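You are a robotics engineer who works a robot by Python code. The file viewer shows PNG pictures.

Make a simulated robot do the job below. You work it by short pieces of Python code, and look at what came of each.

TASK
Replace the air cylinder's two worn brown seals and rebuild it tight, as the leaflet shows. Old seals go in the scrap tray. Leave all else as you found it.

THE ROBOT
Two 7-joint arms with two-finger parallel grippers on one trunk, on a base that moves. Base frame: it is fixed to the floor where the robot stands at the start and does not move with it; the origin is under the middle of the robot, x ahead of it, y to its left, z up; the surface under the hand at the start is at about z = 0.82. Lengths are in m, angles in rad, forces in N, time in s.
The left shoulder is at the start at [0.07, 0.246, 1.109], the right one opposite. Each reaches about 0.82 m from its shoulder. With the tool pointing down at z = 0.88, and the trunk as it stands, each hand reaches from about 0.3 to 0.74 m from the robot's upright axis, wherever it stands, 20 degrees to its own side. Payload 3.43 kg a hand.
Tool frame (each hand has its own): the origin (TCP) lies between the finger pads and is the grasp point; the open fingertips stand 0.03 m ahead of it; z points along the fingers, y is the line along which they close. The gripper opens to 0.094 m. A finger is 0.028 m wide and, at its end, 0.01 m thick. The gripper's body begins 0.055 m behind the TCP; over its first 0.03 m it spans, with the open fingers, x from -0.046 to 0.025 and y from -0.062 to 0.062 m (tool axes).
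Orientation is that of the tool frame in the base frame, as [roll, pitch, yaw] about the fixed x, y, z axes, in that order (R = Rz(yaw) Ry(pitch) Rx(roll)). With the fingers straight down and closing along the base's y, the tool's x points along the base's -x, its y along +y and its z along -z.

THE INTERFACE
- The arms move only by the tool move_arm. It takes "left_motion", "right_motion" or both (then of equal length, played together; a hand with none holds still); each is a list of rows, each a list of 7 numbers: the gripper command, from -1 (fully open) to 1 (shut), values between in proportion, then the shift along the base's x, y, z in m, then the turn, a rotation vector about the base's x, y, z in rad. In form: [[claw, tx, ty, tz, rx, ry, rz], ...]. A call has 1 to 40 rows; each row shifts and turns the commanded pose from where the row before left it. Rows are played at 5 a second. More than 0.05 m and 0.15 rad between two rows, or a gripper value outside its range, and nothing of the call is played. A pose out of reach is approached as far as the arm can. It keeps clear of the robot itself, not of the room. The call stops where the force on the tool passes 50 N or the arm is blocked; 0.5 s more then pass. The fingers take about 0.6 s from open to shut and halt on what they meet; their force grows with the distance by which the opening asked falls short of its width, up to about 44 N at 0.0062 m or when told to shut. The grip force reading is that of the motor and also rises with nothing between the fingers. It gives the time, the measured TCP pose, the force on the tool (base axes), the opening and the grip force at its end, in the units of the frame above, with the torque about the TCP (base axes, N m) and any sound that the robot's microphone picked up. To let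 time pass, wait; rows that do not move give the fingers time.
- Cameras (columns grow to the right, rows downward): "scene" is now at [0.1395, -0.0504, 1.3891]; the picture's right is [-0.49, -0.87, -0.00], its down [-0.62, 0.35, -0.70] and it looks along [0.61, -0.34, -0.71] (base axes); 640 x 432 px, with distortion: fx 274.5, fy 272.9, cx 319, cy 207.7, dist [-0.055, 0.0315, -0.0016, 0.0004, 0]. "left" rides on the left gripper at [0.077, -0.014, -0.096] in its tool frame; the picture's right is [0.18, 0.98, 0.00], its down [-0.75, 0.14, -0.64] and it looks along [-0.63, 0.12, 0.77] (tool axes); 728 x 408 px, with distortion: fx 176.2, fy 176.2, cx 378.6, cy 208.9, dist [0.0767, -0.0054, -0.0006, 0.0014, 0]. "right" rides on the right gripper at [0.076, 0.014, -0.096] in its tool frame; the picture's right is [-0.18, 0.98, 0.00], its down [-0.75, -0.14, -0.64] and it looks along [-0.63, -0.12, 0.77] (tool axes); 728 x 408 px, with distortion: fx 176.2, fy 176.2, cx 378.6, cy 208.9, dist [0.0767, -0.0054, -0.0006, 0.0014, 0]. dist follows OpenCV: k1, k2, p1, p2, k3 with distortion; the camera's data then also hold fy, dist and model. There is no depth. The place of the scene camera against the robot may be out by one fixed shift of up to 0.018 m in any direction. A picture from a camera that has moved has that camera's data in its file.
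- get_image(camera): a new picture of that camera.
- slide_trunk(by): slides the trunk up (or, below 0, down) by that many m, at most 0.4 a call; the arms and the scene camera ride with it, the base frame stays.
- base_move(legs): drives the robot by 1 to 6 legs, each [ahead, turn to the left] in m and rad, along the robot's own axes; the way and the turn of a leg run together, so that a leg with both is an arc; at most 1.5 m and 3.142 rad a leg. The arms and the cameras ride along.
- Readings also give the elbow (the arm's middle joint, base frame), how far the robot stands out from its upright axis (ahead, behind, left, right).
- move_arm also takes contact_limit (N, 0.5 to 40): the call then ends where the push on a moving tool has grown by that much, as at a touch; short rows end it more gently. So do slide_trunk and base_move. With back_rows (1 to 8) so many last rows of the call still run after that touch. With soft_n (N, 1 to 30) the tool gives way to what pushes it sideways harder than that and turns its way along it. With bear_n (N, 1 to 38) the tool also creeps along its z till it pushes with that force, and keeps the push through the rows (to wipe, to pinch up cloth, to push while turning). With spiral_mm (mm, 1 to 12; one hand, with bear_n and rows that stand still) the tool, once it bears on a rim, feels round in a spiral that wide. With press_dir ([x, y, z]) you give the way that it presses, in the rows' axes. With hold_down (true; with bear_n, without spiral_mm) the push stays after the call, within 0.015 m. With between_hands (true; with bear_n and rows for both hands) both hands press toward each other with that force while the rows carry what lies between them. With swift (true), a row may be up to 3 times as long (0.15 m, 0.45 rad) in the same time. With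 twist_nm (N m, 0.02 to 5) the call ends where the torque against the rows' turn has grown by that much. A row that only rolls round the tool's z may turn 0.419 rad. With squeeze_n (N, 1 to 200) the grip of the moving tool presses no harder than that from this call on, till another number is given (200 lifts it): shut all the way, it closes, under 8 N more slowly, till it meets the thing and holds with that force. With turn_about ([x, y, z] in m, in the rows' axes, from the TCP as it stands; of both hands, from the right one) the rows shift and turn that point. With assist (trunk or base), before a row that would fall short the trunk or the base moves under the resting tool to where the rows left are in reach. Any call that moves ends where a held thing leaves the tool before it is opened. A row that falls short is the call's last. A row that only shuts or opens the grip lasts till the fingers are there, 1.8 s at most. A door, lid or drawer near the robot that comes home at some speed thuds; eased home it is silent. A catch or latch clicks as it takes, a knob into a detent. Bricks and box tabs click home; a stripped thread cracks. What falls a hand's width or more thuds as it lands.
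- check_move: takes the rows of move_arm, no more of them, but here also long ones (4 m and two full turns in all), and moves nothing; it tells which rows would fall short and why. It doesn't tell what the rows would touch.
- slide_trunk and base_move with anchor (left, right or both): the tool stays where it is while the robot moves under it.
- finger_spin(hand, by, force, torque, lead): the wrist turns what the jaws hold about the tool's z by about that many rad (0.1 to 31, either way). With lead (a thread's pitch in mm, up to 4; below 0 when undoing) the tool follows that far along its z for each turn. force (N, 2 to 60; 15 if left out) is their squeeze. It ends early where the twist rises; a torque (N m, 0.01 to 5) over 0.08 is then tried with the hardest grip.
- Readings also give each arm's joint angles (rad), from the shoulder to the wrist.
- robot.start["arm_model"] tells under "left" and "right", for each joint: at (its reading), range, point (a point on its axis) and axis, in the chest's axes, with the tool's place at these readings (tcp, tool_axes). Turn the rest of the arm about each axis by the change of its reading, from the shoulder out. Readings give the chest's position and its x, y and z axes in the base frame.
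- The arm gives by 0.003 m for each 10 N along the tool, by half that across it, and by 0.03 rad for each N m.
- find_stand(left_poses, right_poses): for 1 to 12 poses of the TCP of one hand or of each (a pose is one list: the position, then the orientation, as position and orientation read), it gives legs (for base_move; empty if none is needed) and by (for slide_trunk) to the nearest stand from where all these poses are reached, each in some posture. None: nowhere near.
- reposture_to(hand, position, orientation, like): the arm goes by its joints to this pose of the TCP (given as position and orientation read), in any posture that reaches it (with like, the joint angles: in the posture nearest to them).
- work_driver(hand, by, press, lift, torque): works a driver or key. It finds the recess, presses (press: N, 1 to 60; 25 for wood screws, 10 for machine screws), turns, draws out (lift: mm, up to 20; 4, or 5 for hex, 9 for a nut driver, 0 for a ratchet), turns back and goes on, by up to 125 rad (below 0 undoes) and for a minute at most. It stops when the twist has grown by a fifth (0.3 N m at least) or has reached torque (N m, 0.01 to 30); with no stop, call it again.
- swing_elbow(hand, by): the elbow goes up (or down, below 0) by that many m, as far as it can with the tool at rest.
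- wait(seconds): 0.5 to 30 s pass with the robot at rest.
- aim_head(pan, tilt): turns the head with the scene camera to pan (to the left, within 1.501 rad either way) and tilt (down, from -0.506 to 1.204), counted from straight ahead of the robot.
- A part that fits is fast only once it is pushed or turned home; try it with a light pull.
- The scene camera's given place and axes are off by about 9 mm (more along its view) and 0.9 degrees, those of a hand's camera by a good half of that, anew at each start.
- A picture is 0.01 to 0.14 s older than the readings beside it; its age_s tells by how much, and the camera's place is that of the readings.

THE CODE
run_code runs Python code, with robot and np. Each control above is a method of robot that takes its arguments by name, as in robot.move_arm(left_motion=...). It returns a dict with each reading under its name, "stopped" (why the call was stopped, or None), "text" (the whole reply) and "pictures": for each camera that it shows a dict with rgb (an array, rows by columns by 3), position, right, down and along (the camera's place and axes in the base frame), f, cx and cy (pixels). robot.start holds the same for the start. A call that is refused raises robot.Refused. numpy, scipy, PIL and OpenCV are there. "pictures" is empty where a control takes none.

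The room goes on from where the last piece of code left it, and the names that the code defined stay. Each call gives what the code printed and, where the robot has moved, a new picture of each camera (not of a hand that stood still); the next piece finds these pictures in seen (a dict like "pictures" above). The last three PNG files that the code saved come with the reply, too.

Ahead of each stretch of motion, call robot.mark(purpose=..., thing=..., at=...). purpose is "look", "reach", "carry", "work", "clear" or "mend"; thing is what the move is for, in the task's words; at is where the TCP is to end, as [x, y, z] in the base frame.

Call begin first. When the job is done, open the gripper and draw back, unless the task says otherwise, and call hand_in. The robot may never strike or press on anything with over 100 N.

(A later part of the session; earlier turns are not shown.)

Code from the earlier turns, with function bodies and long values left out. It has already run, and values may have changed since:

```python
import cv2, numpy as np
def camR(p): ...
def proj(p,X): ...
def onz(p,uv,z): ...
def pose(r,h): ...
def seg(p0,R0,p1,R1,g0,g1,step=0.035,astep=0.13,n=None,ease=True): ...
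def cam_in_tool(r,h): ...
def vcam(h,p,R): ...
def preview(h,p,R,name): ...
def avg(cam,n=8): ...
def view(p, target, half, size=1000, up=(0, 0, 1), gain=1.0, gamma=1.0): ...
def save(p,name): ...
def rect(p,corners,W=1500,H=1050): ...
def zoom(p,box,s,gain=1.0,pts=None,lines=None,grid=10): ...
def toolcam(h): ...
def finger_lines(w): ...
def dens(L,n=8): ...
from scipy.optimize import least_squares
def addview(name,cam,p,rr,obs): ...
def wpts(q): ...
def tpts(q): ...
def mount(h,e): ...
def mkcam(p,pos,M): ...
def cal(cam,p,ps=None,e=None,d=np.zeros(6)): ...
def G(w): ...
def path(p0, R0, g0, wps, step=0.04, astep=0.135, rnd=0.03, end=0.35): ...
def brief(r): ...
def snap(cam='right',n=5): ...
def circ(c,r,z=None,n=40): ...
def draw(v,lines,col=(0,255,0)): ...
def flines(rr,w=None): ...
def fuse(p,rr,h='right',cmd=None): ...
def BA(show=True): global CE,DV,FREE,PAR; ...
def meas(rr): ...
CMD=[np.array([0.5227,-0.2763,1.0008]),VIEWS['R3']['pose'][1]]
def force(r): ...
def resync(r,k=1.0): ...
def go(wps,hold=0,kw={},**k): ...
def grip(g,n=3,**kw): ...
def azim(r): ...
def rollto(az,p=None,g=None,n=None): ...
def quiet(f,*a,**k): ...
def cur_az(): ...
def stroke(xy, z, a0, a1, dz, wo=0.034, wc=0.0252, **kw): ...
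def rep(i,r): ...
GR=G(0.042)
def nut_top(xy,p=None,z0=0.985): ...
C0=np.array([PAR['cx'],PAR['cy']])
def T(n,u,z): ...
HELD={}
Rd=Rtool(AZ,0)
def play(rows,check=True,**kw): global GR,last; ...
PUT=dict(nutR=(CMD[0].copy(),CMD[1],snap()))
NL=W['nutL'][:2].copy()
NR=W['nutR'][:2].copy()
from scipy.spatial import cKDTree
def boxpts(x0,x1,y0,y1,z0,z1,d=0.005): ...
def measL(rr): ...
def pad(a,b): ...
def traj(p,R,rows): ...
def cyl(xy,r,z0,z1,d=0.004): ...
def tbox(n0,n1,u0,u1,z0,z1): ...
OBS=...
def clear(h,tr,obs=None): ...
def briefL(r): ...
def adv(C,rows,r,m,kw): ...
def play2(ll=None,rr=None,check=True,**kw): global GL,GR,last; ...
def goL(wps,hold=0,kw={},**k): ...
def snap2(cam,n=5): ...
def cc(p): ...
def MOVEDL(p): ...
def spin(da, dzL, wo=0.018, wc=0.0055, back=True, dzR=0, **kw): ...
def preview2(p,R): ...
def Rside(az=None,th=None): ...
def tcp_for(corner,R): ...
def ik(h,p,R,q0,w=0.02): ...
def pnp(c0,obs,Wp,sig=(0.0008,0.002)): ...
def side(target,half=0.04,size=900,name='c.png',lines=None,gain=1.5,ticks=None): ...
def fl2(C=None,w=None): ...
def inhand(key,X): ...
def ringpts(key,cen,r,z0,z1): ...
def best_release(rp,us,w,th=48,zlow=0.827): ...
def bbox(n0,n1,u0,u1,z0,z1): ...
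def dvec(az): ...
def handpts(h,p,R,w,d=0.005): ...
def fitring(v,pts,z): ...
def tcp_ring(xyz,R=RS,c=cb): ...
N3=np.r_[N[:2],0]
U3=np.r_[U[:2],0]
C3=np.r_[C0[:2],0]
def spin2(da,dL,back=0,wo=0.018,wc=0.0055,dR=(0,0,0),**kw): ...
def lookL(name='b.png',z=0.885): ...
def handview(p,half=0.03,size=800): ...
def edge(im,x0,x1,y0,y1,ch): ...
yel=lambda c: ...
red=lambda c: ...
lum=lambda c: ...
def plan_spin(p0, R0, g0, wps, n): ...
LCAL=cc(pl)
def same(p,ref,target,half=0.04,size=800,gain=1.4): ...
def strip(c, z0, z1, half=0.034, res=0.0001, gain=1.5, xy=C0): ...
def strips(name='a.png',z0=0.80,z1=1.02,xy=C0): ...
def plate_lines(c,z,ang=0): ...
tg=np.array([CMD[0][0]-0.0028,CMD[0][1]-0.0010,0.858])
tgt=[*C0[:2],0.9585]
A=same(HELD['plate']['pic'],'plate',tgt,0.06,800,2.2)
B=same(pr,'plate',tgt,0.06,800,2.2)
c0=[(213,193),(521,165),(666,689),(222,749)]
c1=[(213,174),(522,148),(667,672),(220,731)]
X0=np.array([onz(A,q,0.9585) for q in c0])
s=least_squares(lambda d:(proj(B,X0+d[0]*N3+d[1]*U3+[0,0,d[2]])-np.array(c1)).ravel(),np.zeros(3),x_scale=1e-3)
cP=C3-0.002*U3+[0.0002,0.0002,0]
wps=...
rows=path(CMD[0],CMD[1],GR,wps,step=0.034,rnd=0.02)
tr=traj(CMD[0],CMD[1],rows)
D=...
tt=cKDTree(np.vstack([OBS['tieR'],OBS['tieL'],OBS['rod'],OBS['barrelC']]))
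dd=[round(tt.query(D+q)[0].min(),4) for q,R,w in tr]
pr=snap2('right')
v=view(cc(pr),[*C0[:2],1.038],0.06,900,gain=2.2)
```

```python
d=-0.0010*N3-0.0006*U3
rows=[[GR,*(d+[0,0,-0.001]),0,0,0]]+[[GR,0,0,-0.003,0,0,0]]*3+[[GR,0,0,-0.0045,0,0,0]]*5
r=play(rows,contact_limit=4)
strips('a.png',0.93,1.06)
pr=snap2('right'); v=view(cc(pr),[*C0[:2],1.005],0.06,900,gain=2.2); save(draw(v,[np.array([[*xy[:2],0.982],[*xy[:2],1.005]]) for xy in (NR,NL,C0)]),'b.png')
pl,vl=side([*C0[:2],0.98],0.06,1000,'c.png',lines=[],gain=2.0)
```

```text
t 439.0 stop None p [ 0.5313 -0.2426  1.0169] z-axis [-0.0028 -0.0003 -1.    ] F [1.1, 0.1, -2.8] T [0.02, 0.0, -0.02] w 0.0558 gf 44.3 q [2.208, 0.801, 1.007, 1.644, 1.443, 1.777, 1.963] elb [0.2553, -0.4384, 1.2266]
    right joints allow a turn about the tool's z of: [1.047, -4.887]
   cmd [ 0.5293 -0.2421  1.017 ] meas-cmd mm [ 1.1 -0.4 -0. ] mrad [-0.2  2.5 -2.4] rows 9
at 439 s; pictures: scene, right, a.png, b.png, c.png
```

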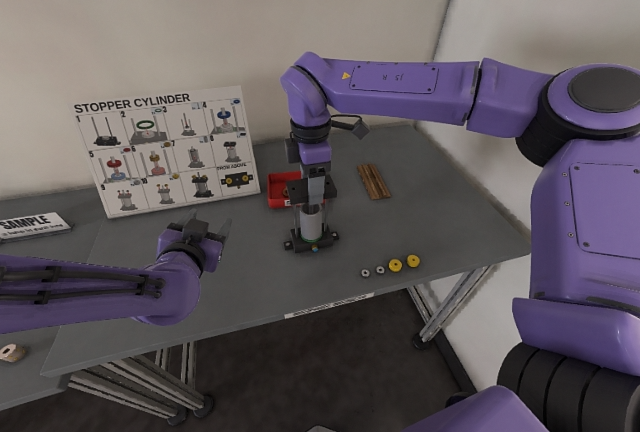

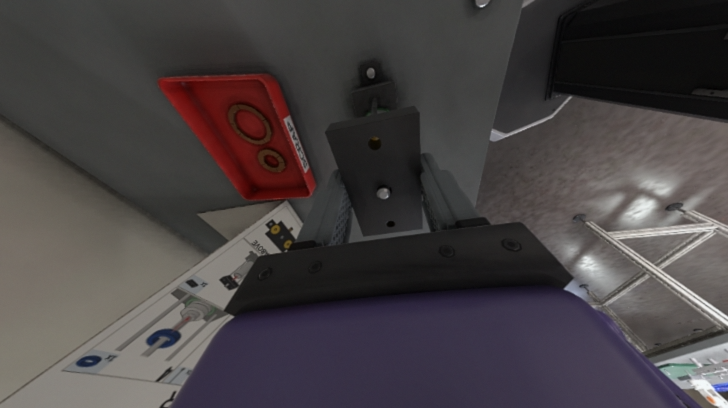

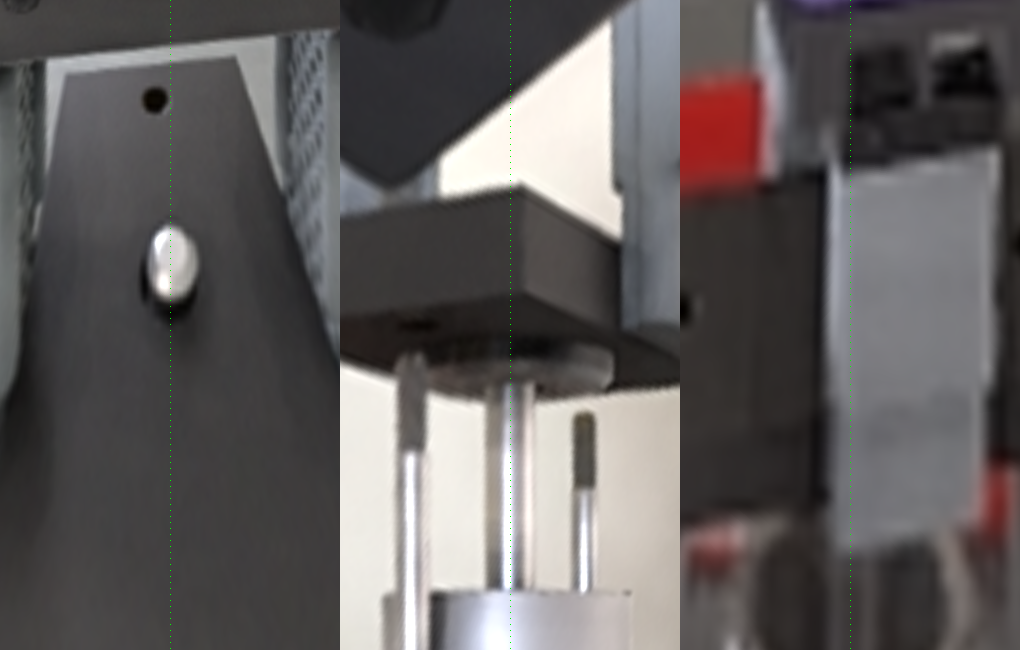

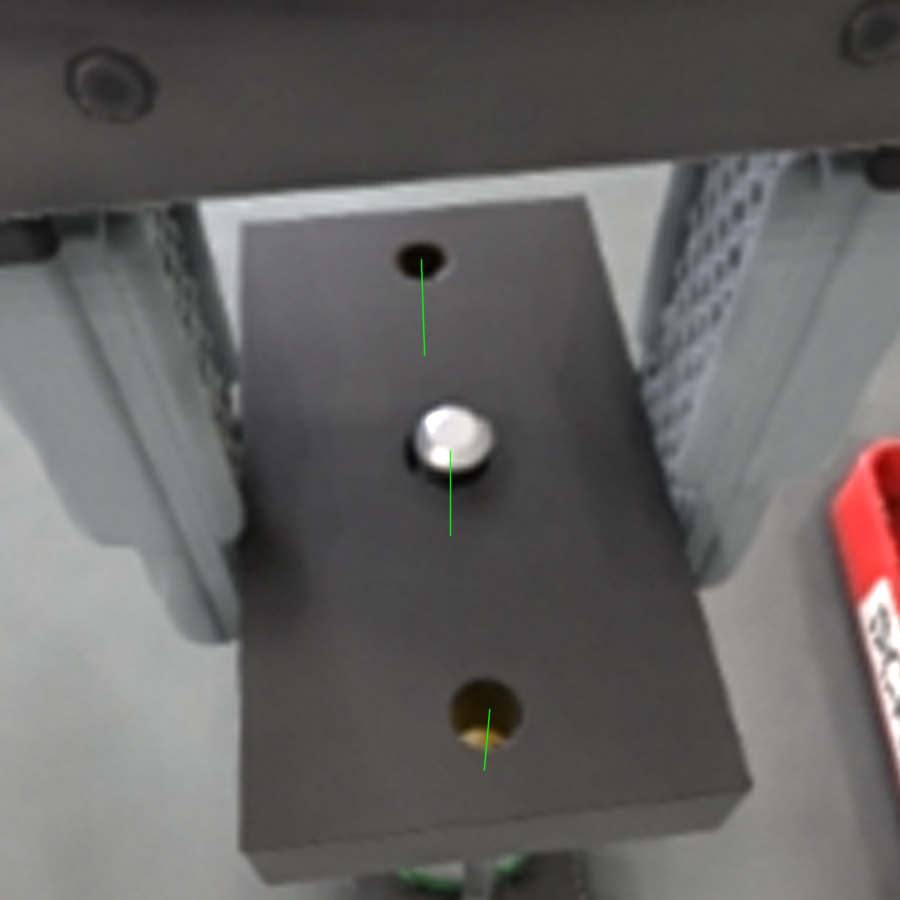

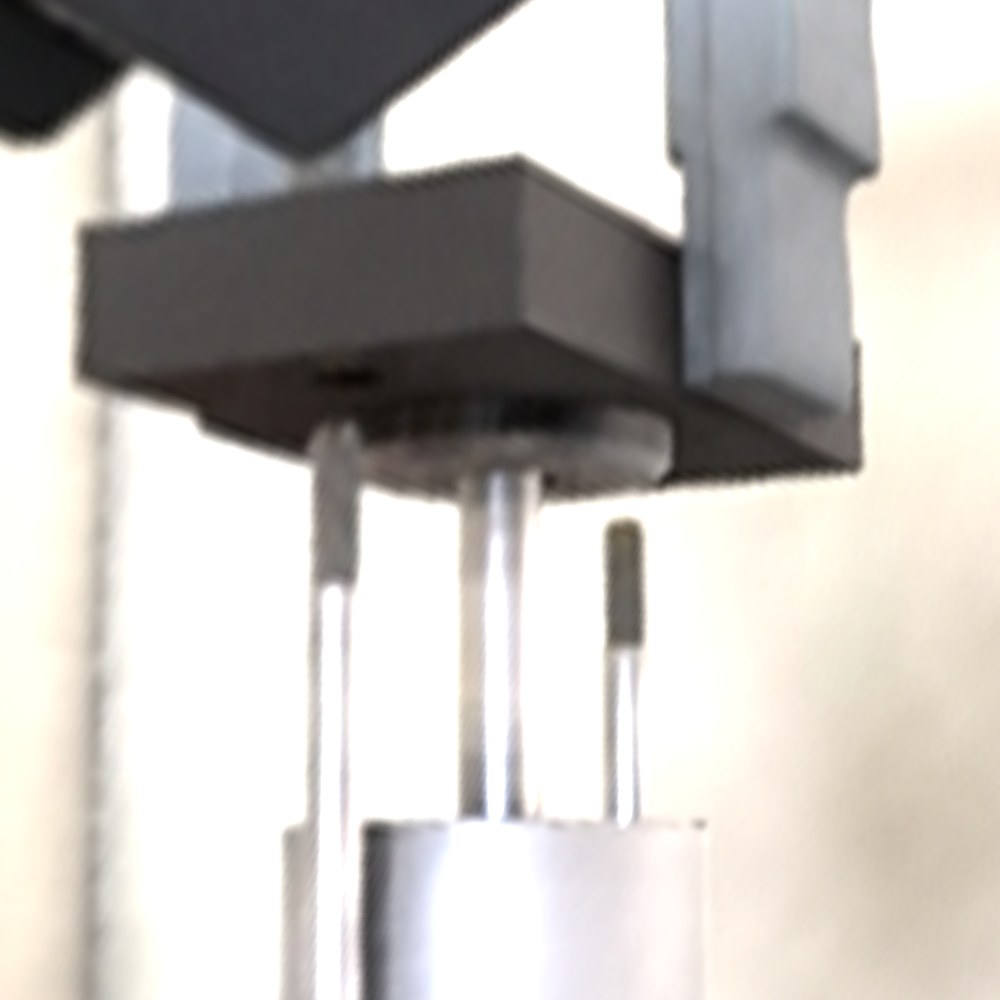

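```python
d=0.0006*N3+0.0006*U3
rows=[[GR,*(d+[0,0,-0.001]),0,0,0]]+[[GR,0,0,-0.003,0,0,0]]*3+[[GR,0,0,-0.005,0,0,0]]*5+[[GR,0,0,-0.003,0,0,0]]*6
r=play(rows,contact_limit=5)
strips('a.png',0.90,1.03)
pr=snap2('right'); v=view(cc(pr),[*C0[:2],0.96],0.06,900,gain=2.2); save(v,'b.png')
pl,vl=side([*C0[:2],0.955],0.06,1000,'c.png',lines=[],gain=1.5,ticks=(C0,[0.9415,0.9585]))
```

```text
t 442.4 stop stopped in row 15 (right hand): the force on the tool changed by as much as was asked; the commanded pose now lies on the row's line, as far along as the tool got p [ 0.5304 -0.2422  0.9703] z-axis [-0.0028 -0.0003 -1.    ] F [-0.3, 0.7, -1.7] T [-0.05, -0.02, 0.0] w 0.0558 gf 44.2 q [2.122, 0.813, 0.998, 1.672, 1.424, 1.67, 2.032] elb [0.264, -0.439, 1.2119]
    right joints allow a turn about the tool's z of: [0.873, -4.887]
    stopped in row 15 (right hand): the force on the tool changed by as much as was asked; the commanded pose now lies on the row's line, as far along as the tool got
   cmd [ 0.5301 -0.2417  0.9705] meas-cmd mm [ 0.5 -0.5 -0. ] mrad [-0.4  2.3 -2.7] rows 15
at 442 s; pictures: scene, right, a.png, b.png, c.png
```

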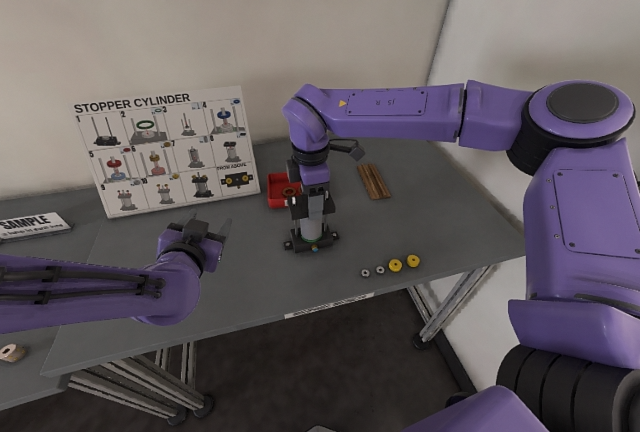

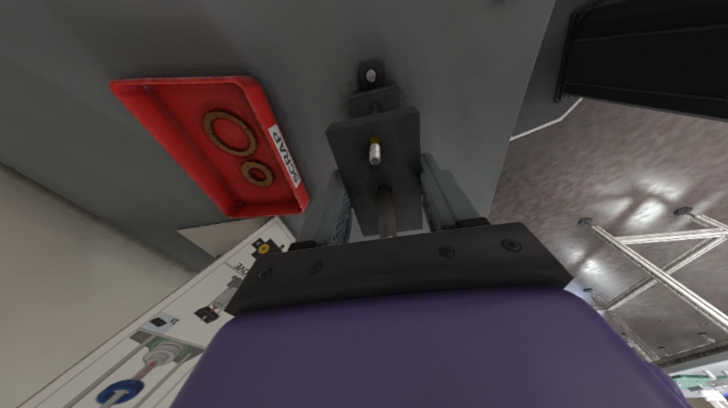

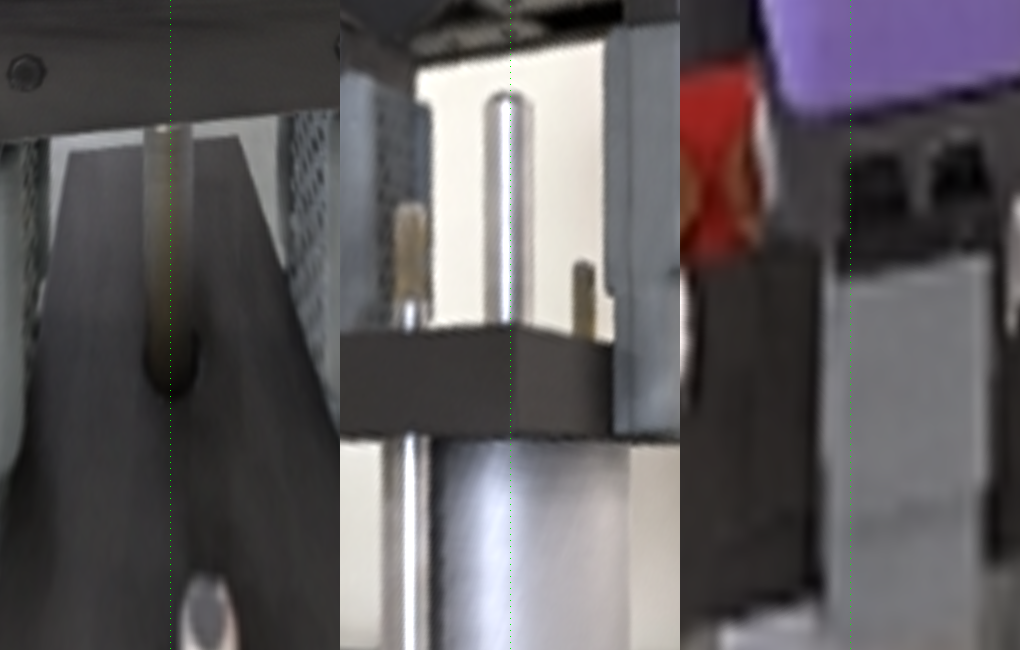

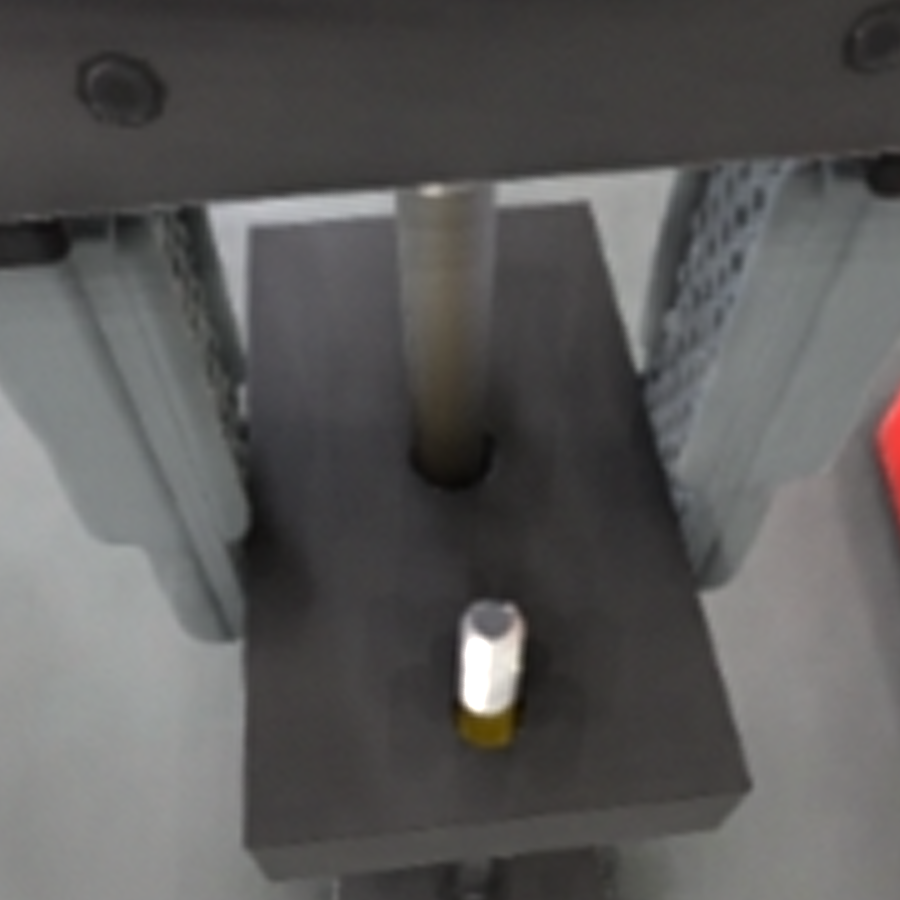

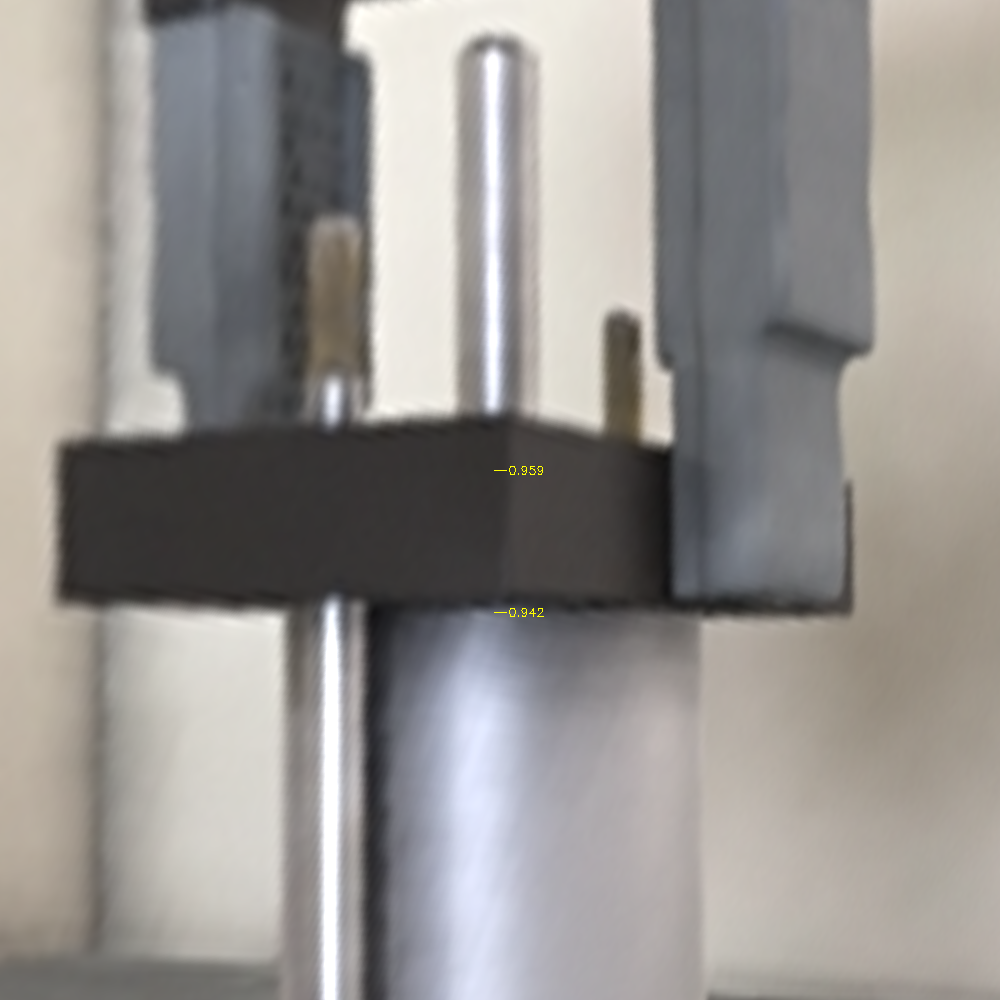

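```python
CMD[0][2]-=0.0005
PS=np.array(PUT['spL'][0]); print(PS,PUT['spL'][2]['rr']['right_position'],HELD['spL']['cmd'][0],HELD['spL']['pic']['rr']['right_position'])
robot.mark(purpose='clear',thing='cap plate',at=[*C0[:2].tolist(),1.06])
r=grip(G(0.068),2)
OBS['plateC']=boxpts(-0.028,0.028,-0.047,0.047,0.9415,0.9585,0.004)@np.array([N3,U3,[0,0,1]])+C3
obC={k:OBS[k] for k in('tieL','tieR','rod','barrelC','plateC','base')}
preS=PS+[0,0,0.022]
wps=[(np.r_[CMD[0][:2],1.065],None,G(0.06)),(np.r_[PS[:2]*0.5+CMD[0][:2]*0.5,1.055],None,G(0.04)),(PS+[0,0,0.10],None,G(0.030)),(preS,Rd,None)]
rows=path(CMD[0],CMD[1],GR,wps,step=0.038,rnd=0.02)
cl=clear('right',traj(CMD[0],CMD[1],rows),obC); print(cl); assert min(cl.values())>0.004
robot.mark(purpose='reach',thing='spacer',at=PS.tolist())
r=play(rows+[[rows[-1][0],0,0,0,0,0,0]])
pr=snap2('right')
v=view(cc(pr),[*PS[:2],0.829],0.03,800,gain=1.6); save(draw(v,fl2()+[circ([*PS[:2],0.829],0.009)]),'a.png')
pl,vl=side([*C0[:2],0.93],0.1,1000,'c.png',lines=[],gain=1.5)
```

```text
[ 0.3865 -0.302   0.8521] [0.3861, -0.3019, 0.852] [ 0.5394 -0.2053  0.9888] [0.5394, -0.2041, 0.9897]
t 443.2 stop None p [ 0.5306 -0.2424  0.9701] z-axis [-0.0028 -0.0003 -1.    ] F [-0.4, 0.3, -0.1] T [-0.03, 0.0, 0.02] w 0.0677 gf 0.1 q [2.121, 0.813, 0.998, 1.67, 1.424, 1.669, 2.032] elb [0.264, -0.439, 1.2119]
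    right_mean force: [-0.29, -0.06, -0.9]
    right joints allow a turn about the tool's z of: [0.873, -4.887]
   cmd [ 0.5301 -0.2417  0.97  ] meas-cmd mm [ 0.7 -0.7  0.3] mrad [-0.2  2.  -3.4] rows 2
{'table': 0.0241, 'tieL': 0.0368, 'tieR': 0.035, 'rod': 0.0232, 'barrelC': 0.018, 'plateC': 0.0052, 'base': 0.0739}
t 446.1 stop None p [ 0.3854 -0.303   0.8755] z-axis [-0.0028 -0.0003 -1.    ] F [0.1, -0.3, -1.1] T [-0.01, -0.01, -0.04] w 0.0305 gf 0.0 q [2.257, 1.356, 0.705, 2.257, 1.082, 1.599, 2.183] elb [0.1451, -0.5225, 1.1428]
    right joints allow a turn about the tool's z of: [0.873, -5.236]
   cmd [ 0.3865 -0.302   0.8741] meas-cmd mm [-1.3 -0.5  1.5] mrad [-0.5  2.5 -2.4] rows 13
at 446 s; pictures: scene, right, a.png, c.png
```

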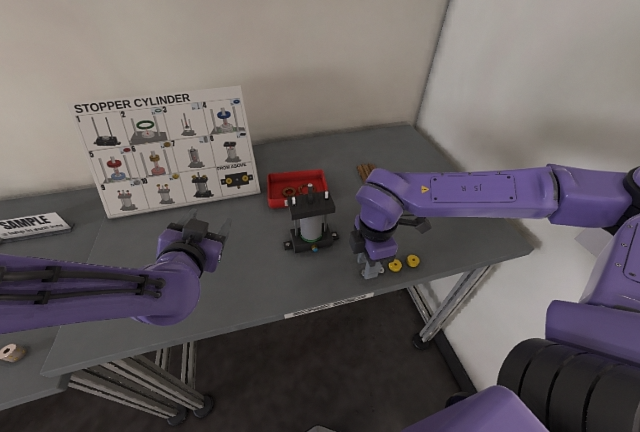

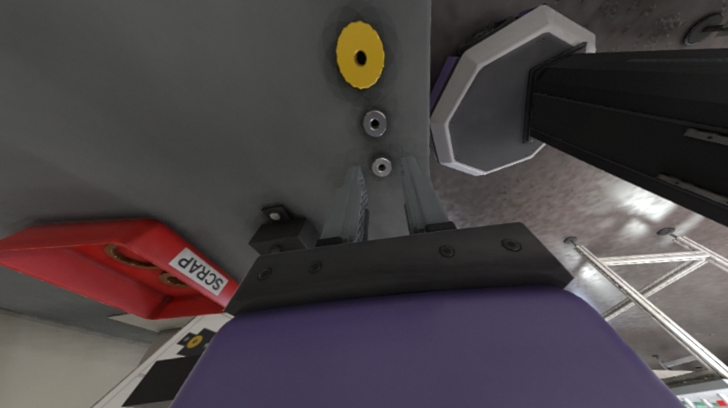

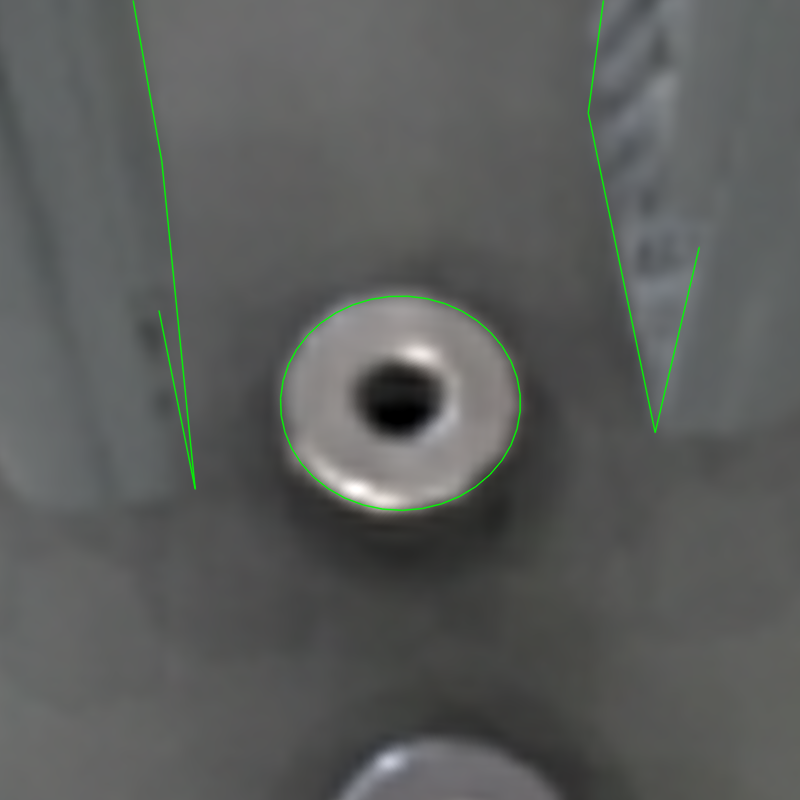

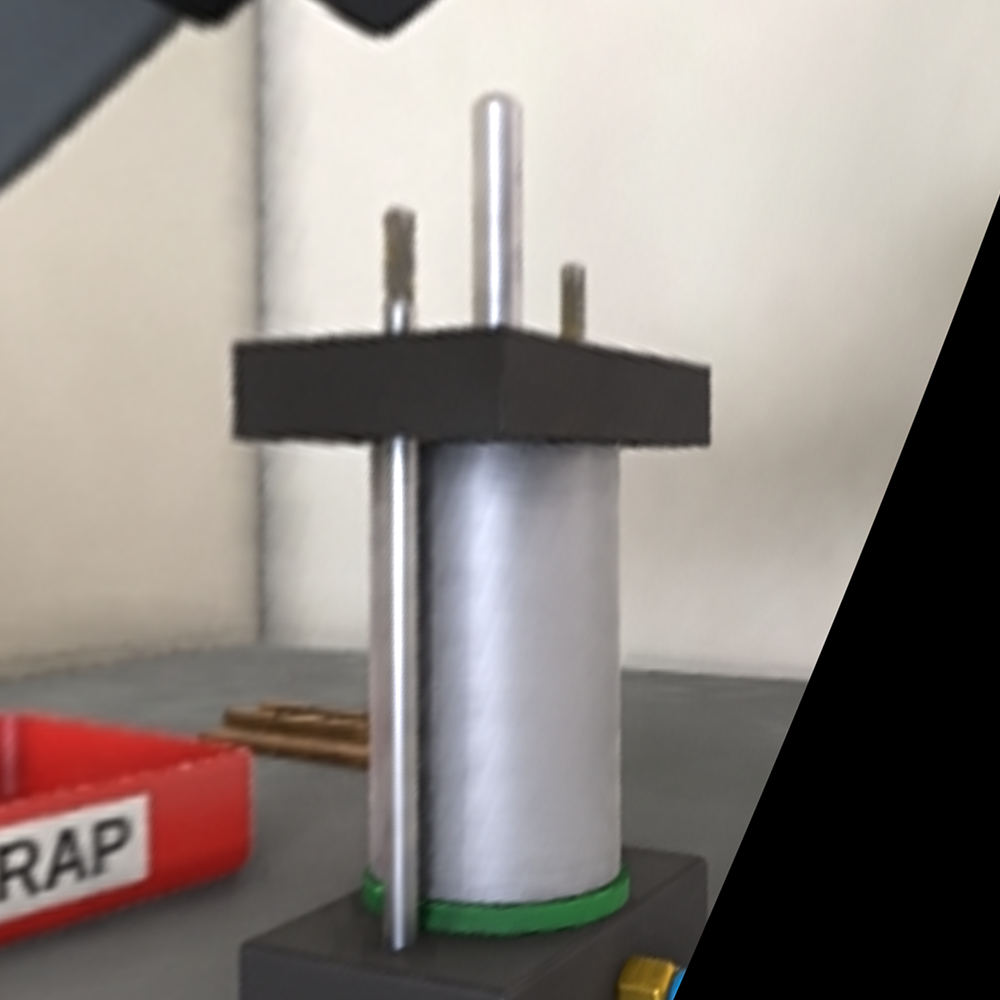

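```python
tg=PS+[0.0006,0.0003,-0.0006]
rows=path(CMD[0],CMD[1],GR,[(tg,Rd,G(0.027))],step=0.012)+[[GR,0,0,0,0,0,0]]
rows[-1][0]=G(0.027)
r=play(rows+[[G(0.0135),0,0,0,0,0,0]]*3)
pr=snap2('right'); HELD['spL2']=dict(cmd=[CMD[0].copy(),CMD[1]],pic=pr)
tgt=[*NL[:2],0.967]
A=same(HELD['spL']['pic'],'spL',tgt,0.025,700,1.6);B=same(pr,'spL',tgt,0.025,700,1.6)
L=[circ(tgt,0.009),circ(tgt,0.0035)]
save(np.hstack([draw(A,L),draw(B,L)]),'a.png')
```

```text
t 447.8 stop None p [ 0.3862 -0.3006  0.8522] z-axis [-0.0028 -0.0003 -1.    ] F [0.1, 0.3, -0.1] T [0.05, -0.04, 0.0] w 0.0164 gf 21.1 q [2.196, 1.33, 0.689, 2.241, 1.073, 1.513, 2.232] elb [0.155, -0.5209, 1.1432]
    right_mean force: [0.22, -0.04, -0.33]
    right joints allow a turn about the tool's z of: [0.698, -5.236]
   cmd [ 0.3871 -0.3017  0.8515] meas-cmd mm [-1.1  1.1  0.9] mrad [-0.2  1.7 -2.7] rows 6
at 448 s; pictures: scene, right, a.png
```

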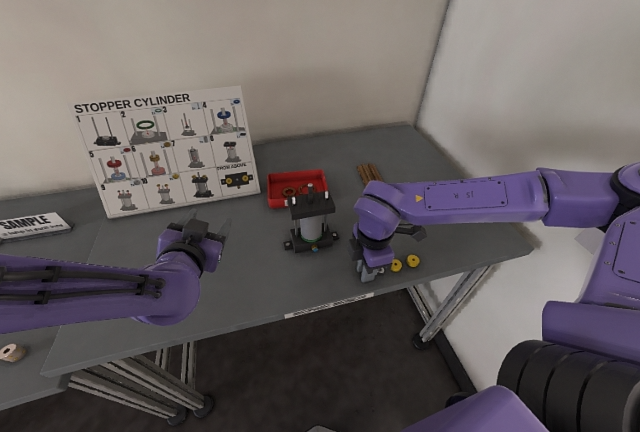

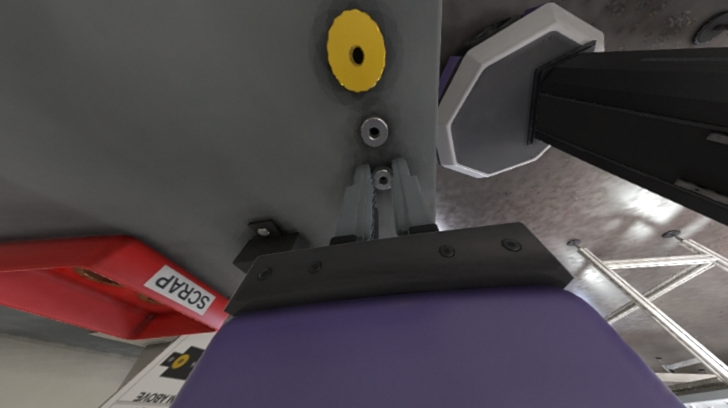

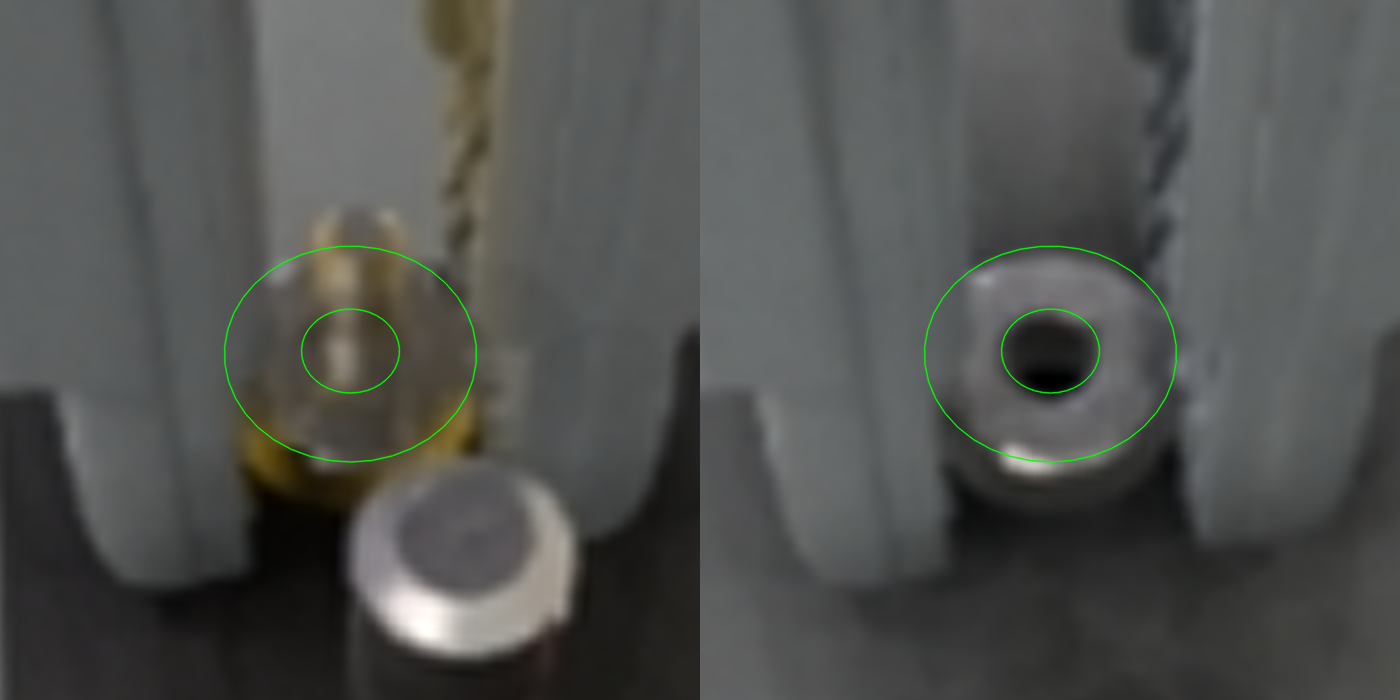

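```python
NL3=np.r_[NL[:2],0]; NR3=np.r_[NR[:2],0]
robot.mark(purpose='carry',thing='spacer',at=(NL3+[0,0,0.989]).tolist())
aL=NL3+[-0.0004,0.0003,0]
wps=[(np.r_[CMD[0][:2],0.92],None,None),(C3-0.065*N3+0.015*U3+[0,0,1.026],None,None),(aL+[0,0,1.028],None,None),(aL+[0,0,1.016],None,None)]
rows=path(CMD[0],CMD[1],GR,wps,step=0.036,rnd=0.025)
tr=traj(CMD[0],CMD[1],rows); cl=clear('right',[(a,b_,0.0164) for a,b_,_ in tr],obC); print(cl); assert min(cl[k] for k in('rod','plateC','tieR'))>0.008
r=play(rows+[[GR,0,0,0,0,0,0]])
def strips2(xy,name='a.png',z0=0.955,z1=1.005):
    pr=snap2('right',8); plx=snap('left',8); cL=mkcam(plx,LCAL['position'],camR(LCAL))
    im=np.hstack([strip(cc(pr),z0,z1,half=0.025,res=0.00007,gain=1.7,xy=xy)[0],strip(cL,z0,z1,half=0.025,res=0.00007,gain=1.4,xy=xy)[0]]).astype(np.uint8).copy()
    W=im.shape[1]//2
    for k in range(2): im[::6,W//2+W*k]=(0,255,0)
    save(im,name)
    for c in(cc(pr),cL):
        a=np.r_[xy[:2]-c['position'][:2],0]; a/=np.linalg.norm(a); rt=np.cross(a,[0,0,1]); print('right = %.2f n %.2f u'%(rt@N3,rt@U3),'centre px',W//2,'14.3 px/mm')
strips2(NL)
```

```text
{'table': 0.0166, 'tieL': 0.0066, 'tieR': 0.0489, 'rod': 0.011, 'barrelC': 0.0455, 'plateC': 0.028, 'base': 0.0777}
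t 450.4 stop None p [ 0.5372 -0.2056  1.0167] z-axis [-0.0047  0.0002 -1.    ] F [0.9, -1.1, -0.5] T [-0.01, -0.01, -0.01] w 0.0166 gf 21.2 q [2.187, 0.688, 1.016, 1.592, 1.503, 1.737, 2.026] elb [0.2739, -0.4127, 1.2373]
    right joints allow a turn about the tool's z of: [1.047, -4.887]
   cmd [ 0.539 -0.205  1.016] meas-cmd mm [-1.5 -0.2  0.6] mrad [ 0.3  3.4 -3.4] rows 12
right = 0.99 n -0.14 u centre px 357 14.3 px/mm
right = -0.84 n -0.54 u centre px 357 14.3 px/mm
at 450 s; pictures: scene, right, a.png
```

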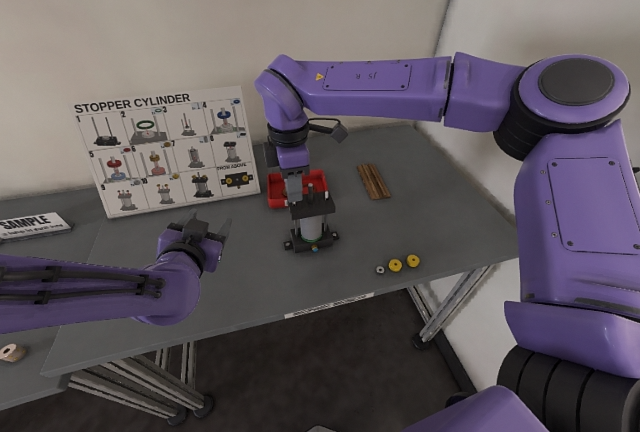

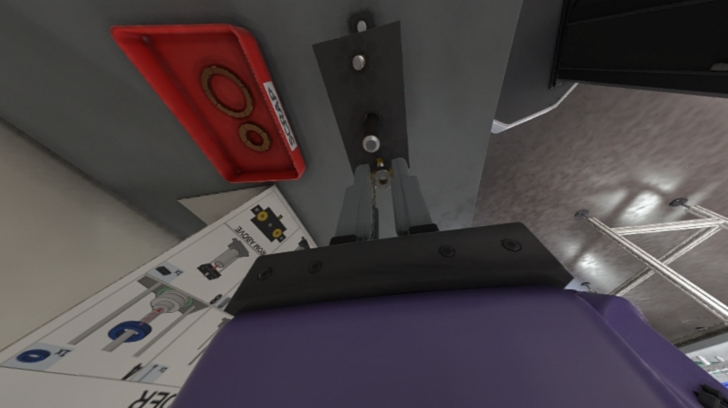

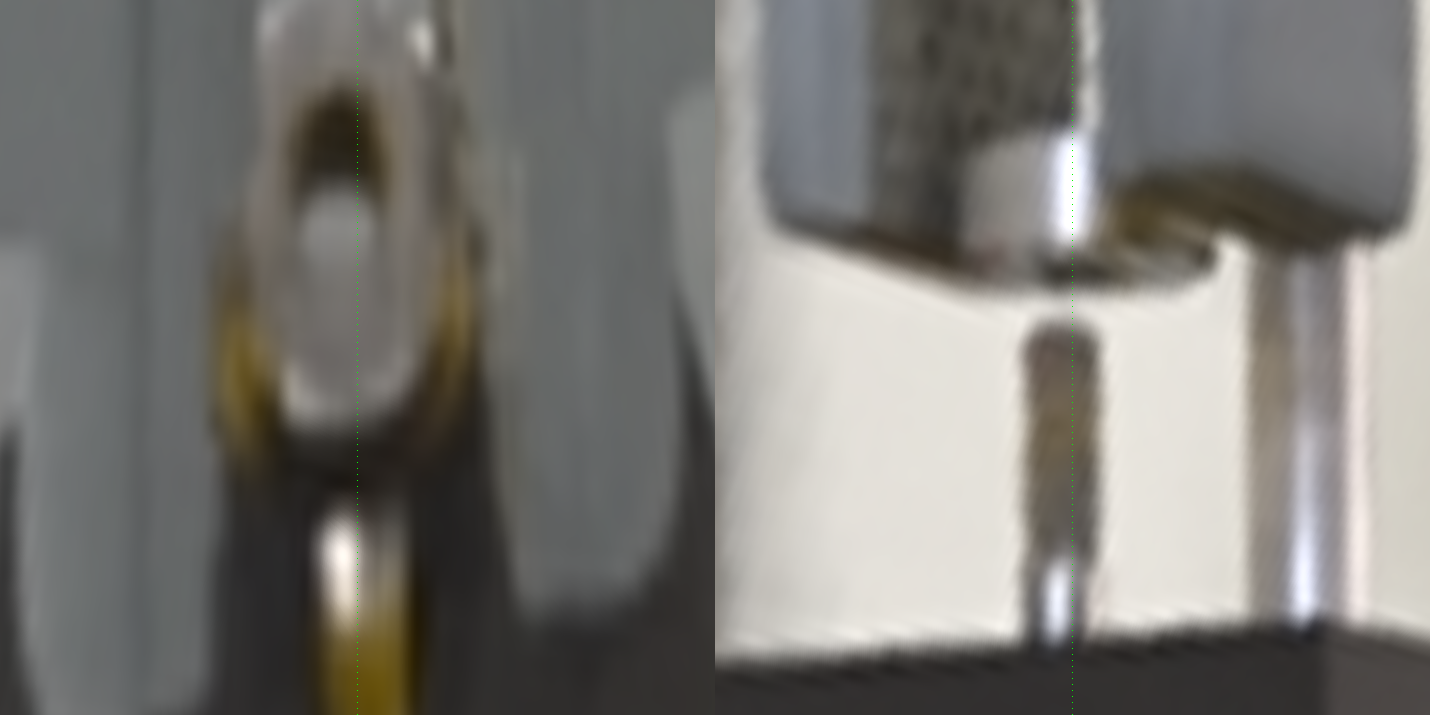

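```python
d=0.0014*N3+0.0004*U3
r=play([[GR,*(d+[0,0,-0.0015]),0,0,0],[GR,0,0,0,0,0,0]])
strips2(NL)
```

```text
t 451.0 stop None p [ 0.5408 -0.2065  1.0134] z-axis [-0.0028 -0.0003 -1.    ] F [-0.2, -0.7, -0.7] T [-0.01, 0.04, -0.01] w 0.0166 gf 21.3 q [2.182, 0.688, 1.014, 1.587, 1.503, 1.731, 2.025] elb [0.2727, -0.409, 1.2362]
    right joints allow a turn about the tool's z of: [1.047, -4.887]
   cmd [ 0.5405 -0.2049  1.0145] meas-cmd mm [ 0.  -1.3 -0.8] mrad [ 0.5  2.  -4.1] rows 2
right = 0.99 n -0.11 u centre px 357 14.3 px/mm
right = -0.84 n -0.54 u centre px 357 14.3 px/mm
at 451 s; pictures: scene, a.png
```

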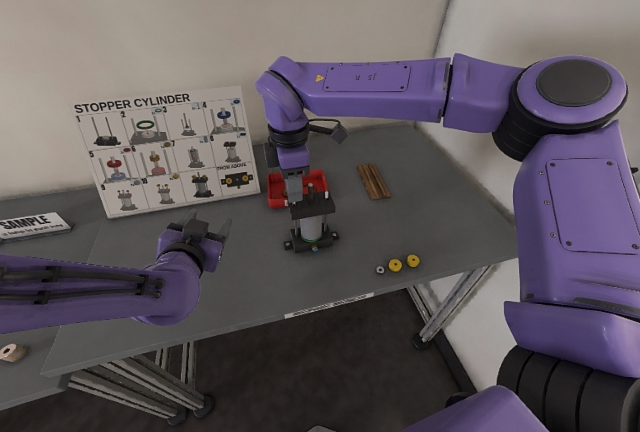

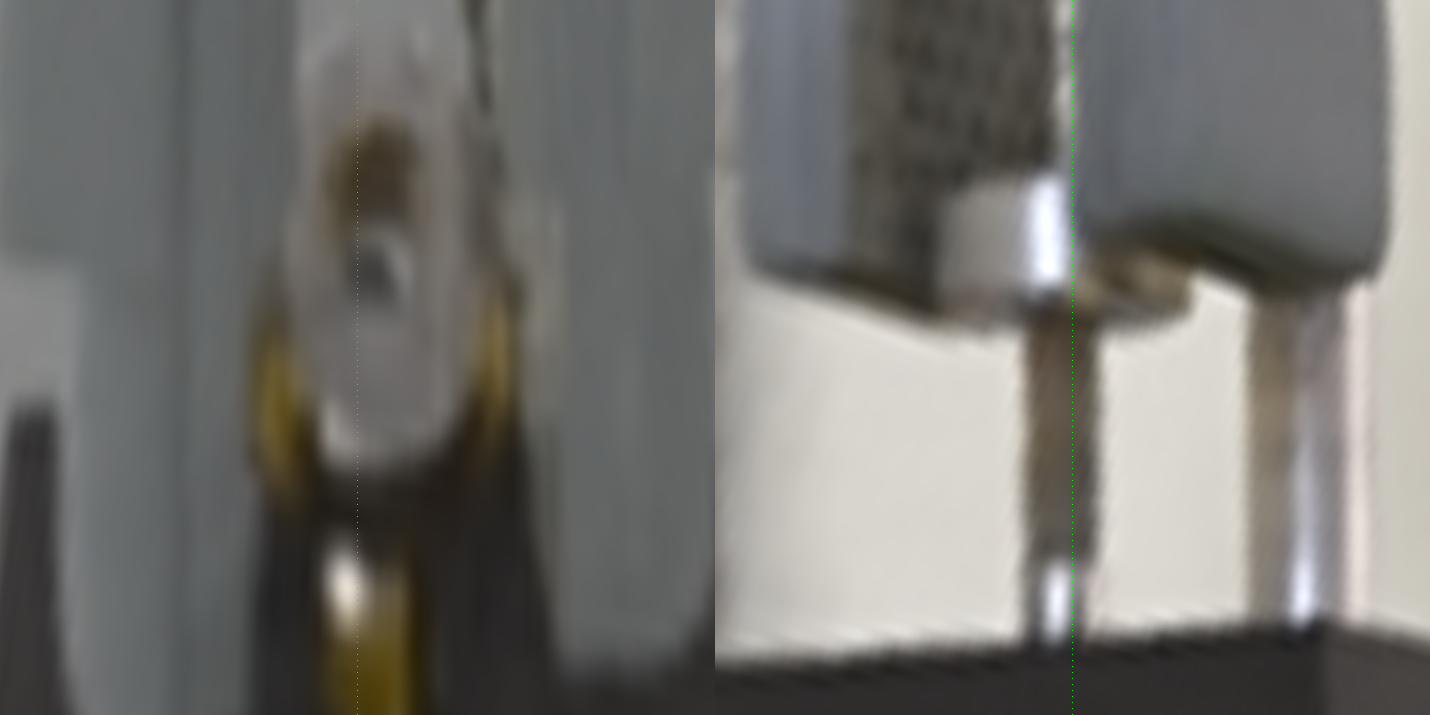

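```python
r=play([[GR,0,0,-0.003,0,0,0]]+[[GR,0,0,-0.0045,0,0,0]]*4+[[GR,0,0,-0.002,0,0,0]]*2,contact_limit=4)
strips2(NL,z0=0.945,z1=0.995)
```

```text
t 452.9 stop stopped in row 7 (right hand): the force on the tool changed by as much as was asked; the commanded pose now lies on the row's line, as far along as the tool got p [ 0.54   -0.2049  0.9948] z-axis [-0.0028 -0.0003 -1.    ] F [-0.7, 1.0, 0.0] T [0.03, 0.05, -0.02] w 0.0166 gf 21.4 q [2.149, 0.691, 1.012, 1.6, 1.496, 1.689, 2.054] elb [0.2821, -0.4121, 1.2276]
    right joints allow a turn about the tool's z of: [0.873, -5.061]
    stopped in row 7 (right hand): the force on the tool changed by as much as was asked; the commanded pose now lies on the row's line, as far along as the tool got
   cmd [ 0.5405 -0.2049  0.9953] meas-cmd mm [-0.4  0.4  0. ] mrad [ 0.9  1.7 -3.5] rows 7
right = 0.99 n -0.12 u centre px 357 14.3 px/mm
right = -0.84 n -0.54 u centre px 357 14.3 px/mm
at 453 s; pictures: scene, right, a.png
```

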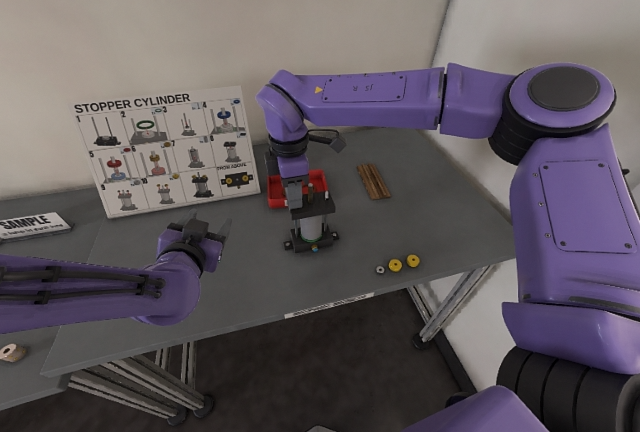

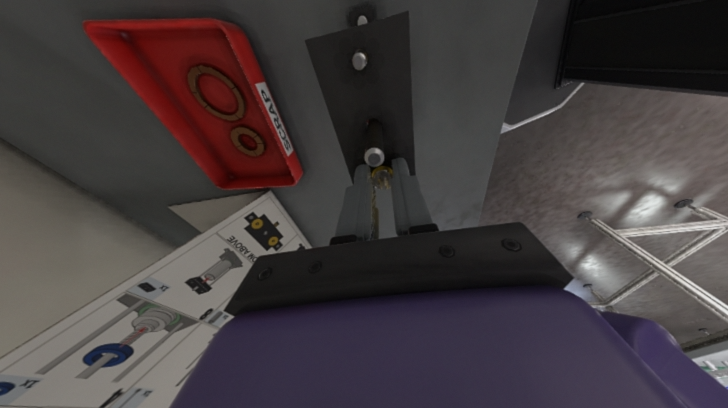

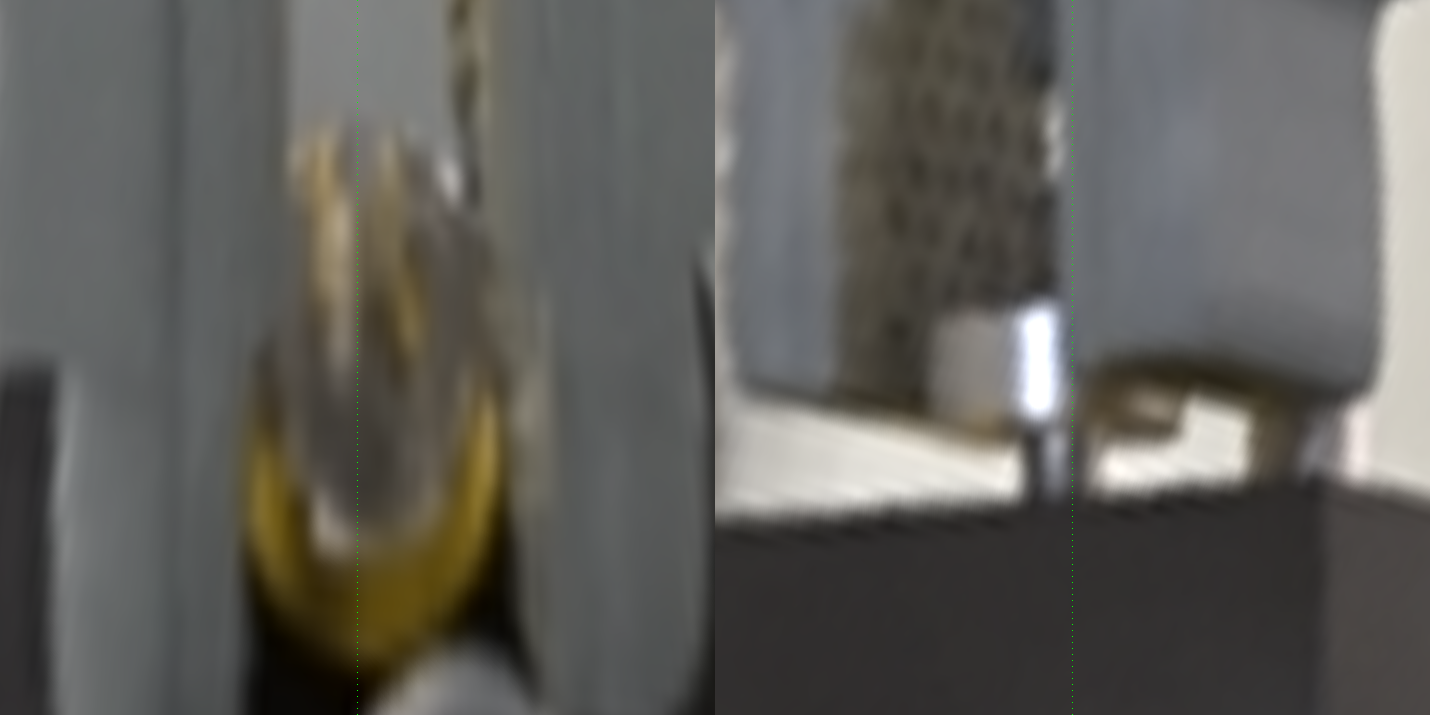

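```python
CMD[0][2]-=0.0005
d=-0.0006*N3-0.0001*U3
r=play([[GR,*(d+[0,0,0.0003]),0,0,0]]+[[GR,0,0,-0.0018,0,0,0]]*3+[[GR,0,0,0,0,0,0]],contact_limit=4)
strips2(NL,z0=0.945,z1=0.995)
```

```text
t 454.1 stop None p [ 0.539  -0.206   0.9917] z-axis [-0.0028 -0.0003 -1.    ] F [0.7, 0.3, 0.4] T [-0.01, 0.01, -0.04] w 0.0166 gf 21.5 q [2.142, 0.695, 1.011, 1.607, 1.492, 1.679, 2.063] elb [0.2812, -0.4094, 1.2235]
    right joints allow a turn about the tool's z of: [0.873, -5.061]
   cmd [ 0.5399 -0.2049  0.9897] meas-cmd mm [-0.5 -0.5  2. ] mrad [ 0.6  1.4 -3.9] rows 5
right = 0.99 n -0.13 u centre px 357 14.3 px/mm
right = -0.84 n -0.54 u centre px 357 14.3 px/mm
at 454 s; pictures: scene, right, a.png
```

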